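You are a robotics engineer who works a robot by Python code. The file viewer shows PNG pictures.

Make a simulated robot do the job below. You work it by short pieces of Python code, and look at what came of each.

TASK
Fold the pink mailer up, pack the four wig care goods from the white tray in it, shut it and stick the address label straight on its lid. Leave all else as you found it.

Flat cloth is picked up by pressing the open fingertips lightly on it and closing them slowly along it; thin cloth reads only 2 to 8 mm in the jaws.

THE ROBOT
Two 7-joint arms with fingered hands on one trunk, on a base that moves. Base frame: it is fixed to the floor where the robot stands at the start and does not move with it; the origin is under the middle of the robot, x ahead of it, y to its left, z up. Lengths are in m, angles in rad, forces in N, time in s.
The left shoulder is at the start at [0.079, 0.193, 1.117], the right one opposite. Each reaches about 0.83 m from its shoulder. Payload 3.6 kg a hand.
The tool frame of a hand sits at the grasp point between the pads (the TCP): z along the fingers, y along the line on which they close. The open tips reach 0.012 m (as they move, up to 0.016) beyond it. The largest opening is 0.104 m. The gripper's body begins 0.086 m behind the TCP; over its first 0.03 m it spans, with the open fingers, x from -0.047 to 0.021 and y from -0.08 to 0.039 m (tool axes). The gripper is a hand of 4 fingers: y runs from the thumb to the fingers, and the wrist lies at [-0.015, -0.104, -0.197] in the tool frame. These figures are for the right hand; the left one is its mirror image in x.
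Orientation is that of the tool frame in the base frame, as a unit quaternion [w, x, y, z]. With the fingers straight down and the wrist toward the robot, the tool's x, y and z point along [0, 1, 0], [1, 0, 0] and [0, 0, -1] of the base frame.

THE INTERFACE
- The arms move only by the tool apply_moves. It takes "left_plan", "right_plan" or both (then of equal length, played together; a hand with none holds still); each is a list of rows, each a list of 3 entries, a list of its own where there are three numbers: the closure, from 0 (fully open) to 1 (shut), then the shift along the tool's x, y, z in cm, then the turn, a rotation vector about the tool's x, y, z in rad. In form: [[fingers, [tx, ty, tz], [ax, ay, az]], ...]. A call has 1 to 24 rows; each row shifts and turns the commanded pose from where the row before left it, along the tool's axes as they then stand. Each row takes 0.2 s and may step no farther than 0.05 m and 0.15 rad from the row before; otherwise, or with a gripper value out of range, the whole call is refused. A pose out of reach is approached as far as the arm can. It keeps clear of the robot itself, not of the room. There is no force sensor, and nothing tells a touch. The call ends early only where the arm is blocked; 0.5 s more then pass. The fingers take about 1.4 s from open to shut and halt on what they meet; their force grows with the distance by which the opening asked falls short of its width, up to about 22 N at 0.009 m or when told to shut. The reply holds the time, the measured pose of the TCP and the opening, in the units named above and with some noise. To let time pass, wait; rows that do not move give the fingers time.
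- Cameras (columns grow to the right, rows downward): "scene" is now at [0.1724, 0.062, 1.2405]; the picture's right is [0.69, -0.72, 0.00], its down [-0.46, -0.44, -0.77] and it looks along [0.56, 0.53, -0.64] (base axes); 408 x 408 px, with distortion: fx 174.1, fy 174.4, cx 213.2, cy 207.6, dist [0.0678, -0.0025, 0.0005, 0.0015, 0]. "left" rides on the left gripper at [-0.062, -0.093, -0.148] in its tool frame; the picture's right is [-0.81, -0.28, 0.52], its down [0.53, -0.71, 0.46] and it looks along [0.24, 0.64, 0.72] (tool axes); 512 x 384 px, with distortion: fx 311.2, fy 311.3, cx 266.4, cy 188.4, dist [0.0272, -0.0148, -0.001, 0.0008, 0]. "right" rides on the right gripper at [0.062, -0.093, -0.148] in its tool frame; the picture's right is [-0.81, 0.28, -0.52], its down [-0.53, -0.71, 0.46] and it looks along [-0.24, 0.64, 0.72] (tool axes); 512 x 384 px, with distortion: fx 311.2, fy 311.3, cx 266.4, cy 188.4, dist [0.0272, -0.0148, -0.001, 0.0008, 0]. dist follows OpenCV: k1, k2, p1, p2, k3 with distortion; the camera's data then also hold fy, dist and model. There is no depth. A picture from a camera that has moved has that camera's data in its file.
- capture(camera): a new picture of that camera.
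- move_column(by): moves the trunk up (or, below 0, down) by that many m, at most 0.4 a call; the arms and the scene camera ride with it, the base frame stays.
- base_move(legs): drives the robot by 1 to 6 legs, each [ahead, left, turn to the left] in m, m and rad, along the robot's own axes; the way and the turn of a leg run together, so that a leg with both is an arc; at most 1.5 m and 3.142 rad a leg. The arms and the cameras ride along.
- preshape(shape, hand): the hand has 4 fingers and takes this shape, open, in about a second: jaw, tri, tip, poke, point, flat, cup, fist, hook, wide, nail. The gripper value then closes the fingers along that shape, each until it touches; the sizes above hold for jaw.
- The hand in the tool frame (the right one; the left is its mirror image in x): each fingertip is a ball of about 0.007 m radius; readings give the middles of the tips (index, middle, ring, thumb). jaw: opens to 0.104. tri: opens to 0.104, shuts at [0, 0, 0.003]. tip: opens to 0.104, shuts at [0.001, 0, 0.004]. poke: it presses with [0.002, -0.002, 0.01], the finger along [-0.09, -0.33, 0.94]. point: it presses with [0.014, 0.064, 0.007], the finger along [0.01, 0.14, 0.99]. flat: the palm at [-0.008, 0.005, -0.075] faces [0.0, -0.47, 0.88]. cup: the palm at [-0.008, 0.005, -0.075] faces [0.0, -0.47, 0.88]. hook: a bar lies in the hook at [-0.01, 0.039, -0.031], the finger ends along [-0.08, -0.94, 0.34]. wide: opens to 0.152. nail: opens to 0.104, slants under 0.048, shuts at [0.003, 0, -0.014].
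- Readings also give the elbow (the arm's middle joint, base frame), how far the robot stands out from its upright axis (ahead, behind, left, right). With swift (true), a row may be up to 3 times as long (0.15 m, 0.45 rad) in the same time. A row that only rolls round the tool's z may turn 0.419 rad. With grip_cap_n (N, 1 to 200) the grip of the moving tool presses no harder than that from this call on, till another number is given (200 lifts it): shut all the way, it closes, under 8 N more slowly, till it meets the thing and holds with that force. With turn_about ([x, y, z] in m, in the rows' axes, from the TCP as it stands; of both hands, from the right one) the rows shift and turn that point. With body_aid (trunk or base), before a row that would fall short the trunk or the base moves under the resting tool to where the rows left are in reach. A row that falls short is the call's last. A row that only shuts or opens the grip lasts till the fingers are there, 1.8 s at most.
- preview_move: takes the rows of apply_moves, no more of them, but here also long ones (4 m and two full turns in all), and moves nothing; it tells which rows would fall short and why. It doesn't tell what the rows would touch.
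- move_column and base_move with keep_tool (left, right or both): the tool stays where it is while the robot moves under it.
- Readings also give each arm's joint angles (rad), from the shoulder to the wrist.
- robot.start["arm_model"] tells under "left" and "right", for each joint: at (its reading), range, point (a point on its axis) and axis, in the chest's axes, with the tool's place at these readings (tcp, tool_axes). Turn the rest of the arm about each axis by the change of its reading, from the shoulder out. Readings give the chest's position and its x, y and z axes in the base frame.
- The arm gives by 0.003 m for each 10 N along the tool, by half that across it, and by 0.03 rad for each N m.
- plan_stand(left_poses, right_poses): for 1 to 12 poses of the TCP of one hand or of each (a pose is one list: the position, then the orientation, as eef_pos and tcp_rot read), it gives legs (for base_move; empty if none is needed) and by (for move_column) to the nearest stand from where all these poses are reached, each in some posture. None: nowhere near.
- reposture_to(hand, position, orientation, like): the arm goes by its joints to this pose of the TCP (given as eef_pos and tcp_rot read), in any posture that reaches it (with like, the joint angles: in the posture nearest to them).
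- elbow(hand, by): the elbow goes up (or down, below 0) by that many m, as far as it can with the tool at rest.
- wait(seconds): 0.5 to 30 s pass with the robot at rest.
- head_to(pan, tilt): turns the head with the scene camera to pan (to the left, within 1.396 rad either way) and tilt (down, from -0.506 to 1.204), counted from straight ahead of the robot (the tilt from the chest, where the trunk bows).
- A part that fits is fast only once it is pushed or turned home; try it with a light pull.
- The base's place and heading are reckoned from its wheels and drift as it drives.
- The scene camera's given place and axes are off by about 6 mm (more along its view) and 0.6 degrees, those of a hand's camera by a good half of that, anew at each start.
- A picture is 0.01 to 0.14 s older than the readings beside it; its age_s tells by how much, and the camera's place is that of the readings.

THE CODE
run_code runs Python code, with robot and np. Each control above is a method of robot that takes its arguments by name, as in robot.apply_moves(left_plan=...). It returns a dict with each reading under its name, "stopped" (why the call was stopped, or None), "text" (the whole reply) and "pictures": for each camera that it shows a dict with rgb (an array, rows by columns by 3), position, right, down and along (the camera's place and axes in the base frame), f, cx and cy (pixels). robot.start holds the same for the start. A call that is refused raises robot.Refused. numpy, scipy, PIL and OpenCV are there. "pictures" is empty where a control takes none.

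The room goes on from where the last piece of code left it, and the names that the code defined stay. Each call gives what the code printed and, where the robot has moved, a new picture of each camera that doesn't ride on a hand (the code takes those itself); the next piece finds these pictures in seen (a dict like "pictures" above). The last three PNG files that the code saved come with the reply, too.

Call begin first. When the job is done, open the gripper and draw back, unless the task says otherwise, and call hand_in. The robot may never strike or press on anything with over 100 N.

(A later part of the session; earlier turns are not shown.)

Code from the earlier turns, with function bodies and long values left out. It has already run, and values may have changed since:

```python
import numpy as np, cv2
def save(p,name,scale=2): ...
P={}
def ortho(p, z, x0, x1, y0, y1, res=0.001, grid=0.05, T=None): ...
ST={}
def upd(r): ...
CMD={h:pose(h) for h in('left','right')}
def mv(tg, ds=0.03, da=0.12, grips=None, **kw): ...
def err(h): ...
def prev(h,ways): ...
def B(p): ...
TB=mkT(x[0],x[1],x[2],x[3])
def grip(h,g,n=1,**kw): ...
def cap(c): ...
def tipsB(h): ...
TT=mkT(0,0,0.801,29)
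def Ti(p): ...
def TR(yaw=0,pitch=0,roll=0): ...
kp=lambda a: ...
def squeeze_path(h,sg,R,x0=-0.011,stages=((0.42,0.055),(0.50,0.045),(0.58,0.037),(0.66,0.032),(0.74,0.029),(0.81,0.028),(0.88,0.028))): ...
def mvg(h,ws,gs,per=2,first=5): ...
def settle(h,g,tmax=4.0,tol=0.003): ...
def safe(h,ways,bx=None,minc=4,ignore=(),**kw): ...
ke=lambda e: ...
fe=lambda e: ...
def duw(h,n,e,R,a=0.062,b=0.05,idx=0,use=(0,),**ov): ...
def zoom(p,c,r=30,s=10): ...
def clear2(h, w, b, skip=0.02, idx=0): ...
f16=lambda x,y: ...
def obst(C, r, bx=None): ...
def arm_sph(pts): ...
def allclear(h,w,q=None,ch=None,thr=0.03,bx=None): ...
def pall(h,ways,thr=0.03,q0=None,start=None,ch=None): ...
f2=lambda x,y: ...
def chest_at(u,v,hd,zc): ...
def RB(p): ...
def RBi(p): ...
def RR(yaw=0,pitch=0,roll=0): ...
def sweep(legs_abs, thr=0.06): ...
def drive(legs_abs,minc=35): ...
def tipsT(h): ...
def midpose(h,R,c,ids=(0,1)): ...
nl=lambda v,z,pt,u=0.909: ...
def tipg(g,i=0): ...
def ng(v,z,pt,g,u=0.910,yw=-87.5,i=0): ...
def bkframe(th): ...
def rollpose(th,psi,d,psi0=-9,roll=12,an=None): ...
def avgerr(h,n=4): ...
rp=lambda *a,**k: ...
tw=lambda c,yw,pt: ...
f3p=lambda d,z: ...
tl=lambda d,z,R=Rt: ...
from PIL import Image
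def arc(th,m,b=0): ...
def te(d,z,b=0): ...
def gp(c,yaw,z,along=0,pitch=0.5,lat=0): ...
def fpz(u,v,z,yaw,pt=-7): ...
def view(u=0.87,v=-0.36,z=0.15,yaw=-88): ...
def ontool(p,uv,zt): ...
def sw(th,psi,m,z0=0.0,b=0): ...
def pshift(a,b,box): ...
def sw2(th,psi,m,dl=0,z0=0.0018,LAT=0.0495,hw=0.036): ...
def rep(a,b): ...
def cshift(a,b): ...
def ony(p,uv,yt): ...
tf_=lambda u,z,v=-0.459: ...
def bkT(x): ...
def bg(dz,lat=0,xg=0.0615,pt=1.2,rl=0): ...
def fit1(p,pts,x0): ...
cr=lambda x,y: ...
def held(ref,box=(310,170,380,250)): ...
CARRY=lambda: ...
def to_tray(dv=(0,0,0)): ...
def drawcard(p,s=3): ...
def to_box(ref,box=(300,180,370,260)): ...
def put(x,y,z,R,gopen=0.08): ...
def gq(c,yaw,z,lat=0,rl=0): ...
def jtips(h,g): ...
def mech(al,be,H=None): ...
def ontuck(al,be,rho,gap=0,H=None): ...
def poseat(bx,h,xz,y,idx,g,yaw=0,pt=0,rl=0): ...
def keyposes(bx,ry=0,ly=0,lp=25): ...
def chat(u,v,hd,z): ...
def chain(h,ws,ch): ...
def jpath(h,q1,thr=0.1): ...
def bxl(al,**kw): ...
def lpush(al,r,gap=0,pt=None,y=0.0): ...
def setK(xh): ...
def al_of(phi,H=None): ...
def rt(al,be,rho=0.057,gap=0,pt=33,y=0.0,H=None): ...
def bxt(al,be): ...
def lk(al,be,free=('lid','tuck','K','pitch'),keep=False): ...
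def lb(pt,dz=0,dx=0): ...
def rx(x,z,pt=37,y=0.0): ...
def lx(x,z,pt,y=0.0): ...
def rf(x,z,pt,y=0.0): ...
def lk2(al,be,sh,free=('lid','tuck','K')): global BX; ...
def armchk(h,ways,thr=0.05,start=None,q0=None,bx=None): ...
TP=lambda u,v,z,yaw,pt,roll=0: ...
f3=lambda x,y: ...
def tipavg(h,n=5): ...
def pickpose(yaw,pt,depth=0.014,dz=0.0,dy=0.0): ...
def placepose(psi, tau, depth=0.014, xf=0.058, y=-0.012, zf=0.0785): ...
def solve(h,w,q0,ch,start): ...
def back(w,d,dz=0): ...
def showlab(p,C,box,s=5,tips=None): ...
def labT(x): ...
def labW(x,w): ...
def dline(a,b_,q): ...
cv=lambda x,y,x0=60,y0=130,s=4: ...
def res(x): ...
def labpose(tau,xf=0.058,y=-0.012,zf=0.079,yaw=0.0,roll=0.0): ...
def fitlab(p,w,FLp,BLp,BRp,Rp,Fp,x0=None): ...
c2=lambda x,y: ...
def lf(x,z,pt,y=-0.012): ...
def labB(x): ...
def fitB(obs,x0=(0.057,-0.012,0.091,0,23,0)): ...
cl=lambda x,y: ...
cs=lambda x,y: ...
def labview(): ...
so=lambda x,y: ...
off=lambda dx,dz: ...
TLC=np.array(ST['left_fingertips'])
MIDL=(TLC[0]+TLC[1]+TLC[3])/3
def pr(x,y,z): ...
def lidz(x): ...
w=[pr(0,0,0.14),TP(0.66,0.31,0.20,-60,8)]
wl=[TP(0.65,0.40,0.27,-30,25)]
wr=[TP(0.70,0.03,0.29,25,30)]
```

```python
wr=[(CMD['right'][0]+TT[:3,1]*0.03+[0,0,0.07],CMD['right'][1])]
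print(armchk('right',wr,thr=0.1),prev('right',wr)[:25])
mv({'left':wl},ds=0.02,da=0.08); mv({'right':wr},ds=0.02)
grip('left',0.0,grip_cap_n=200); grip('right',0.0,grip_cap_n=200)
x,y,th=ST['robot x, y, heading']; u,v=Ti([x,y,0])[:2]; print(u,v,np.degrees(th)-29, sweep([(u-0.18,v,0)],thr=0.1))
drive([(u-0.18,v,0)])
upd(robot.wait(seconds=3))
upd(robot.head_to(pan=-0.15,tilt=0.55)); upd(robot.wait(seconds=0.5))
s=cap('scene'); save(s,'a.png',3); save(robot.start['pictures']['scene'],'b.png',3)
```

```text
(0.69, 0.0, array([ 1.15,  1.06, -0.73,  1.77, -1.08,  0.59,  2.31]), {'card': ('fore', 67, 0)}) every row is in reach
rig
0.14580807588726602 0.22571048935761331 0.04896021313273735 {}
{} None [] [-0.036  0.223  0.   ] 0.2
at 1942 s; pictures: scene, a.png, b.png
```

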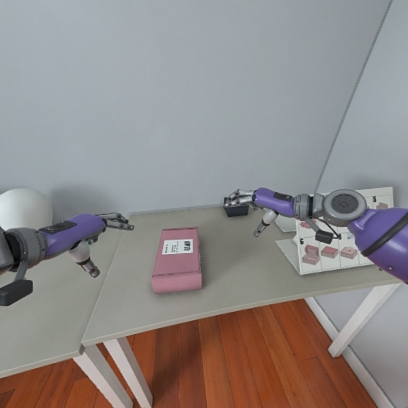

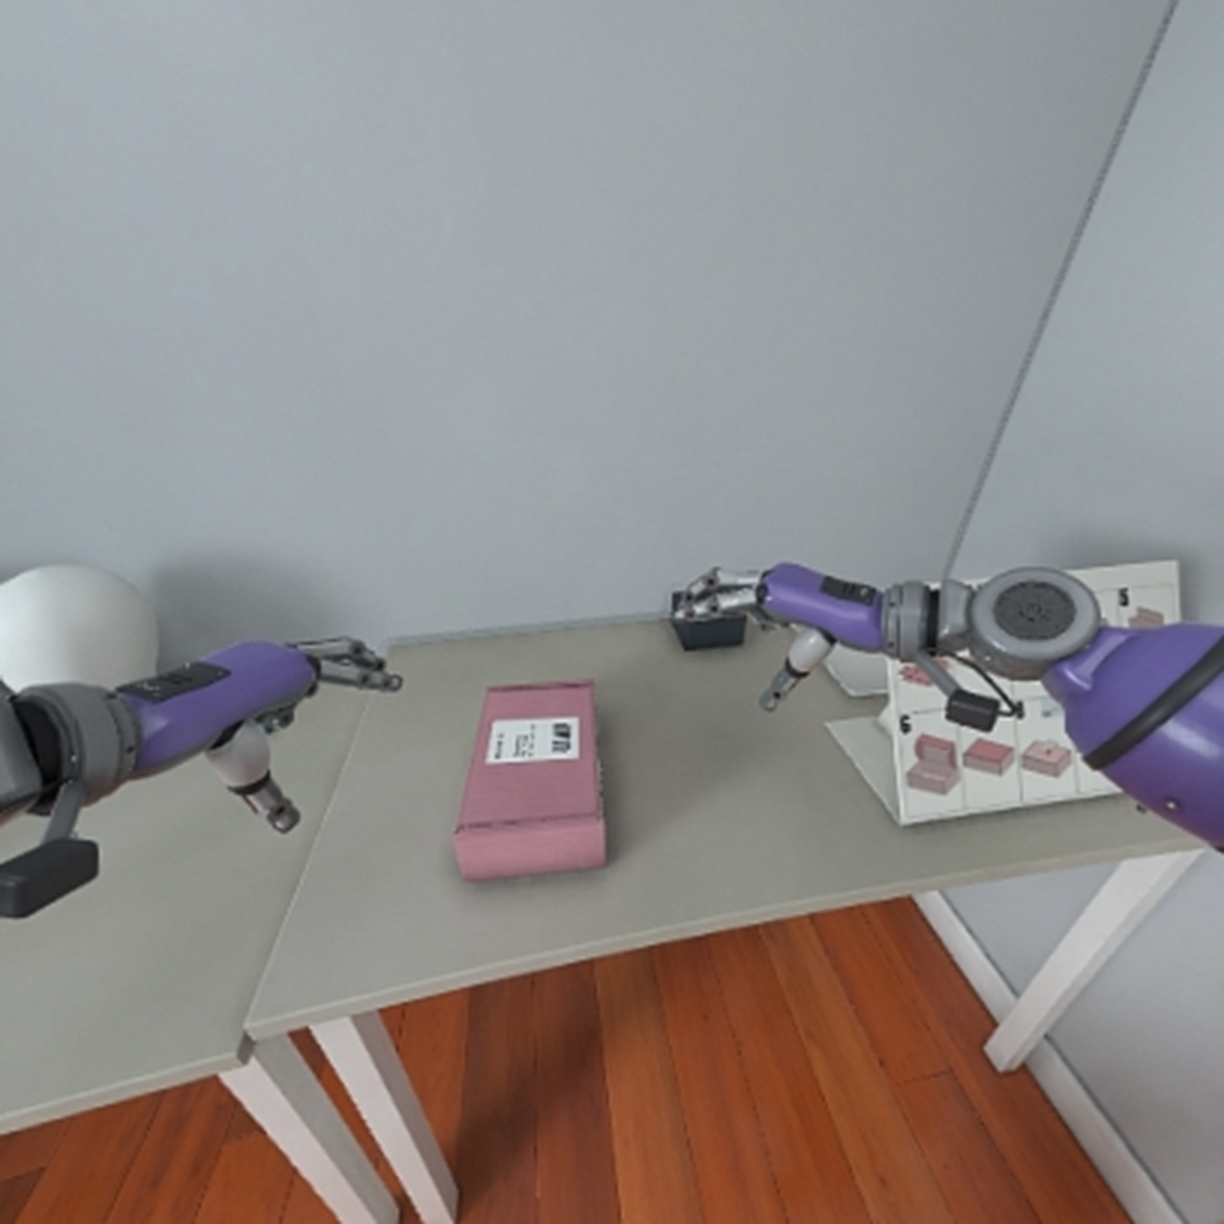

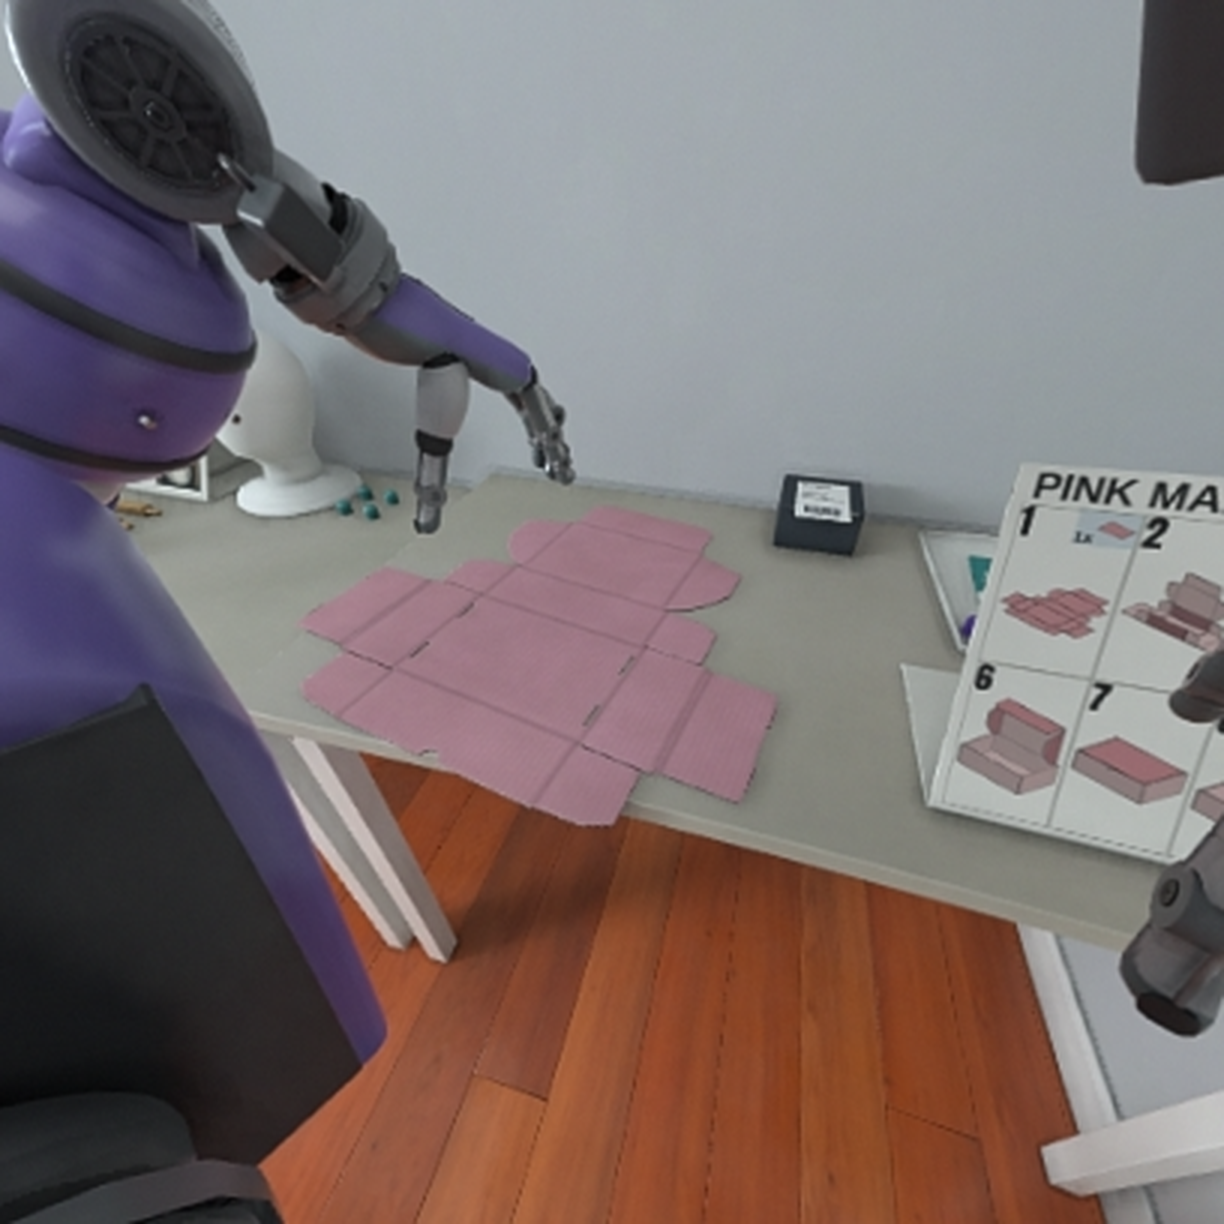

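Request:
hand_in()

```text
Handed in.
```

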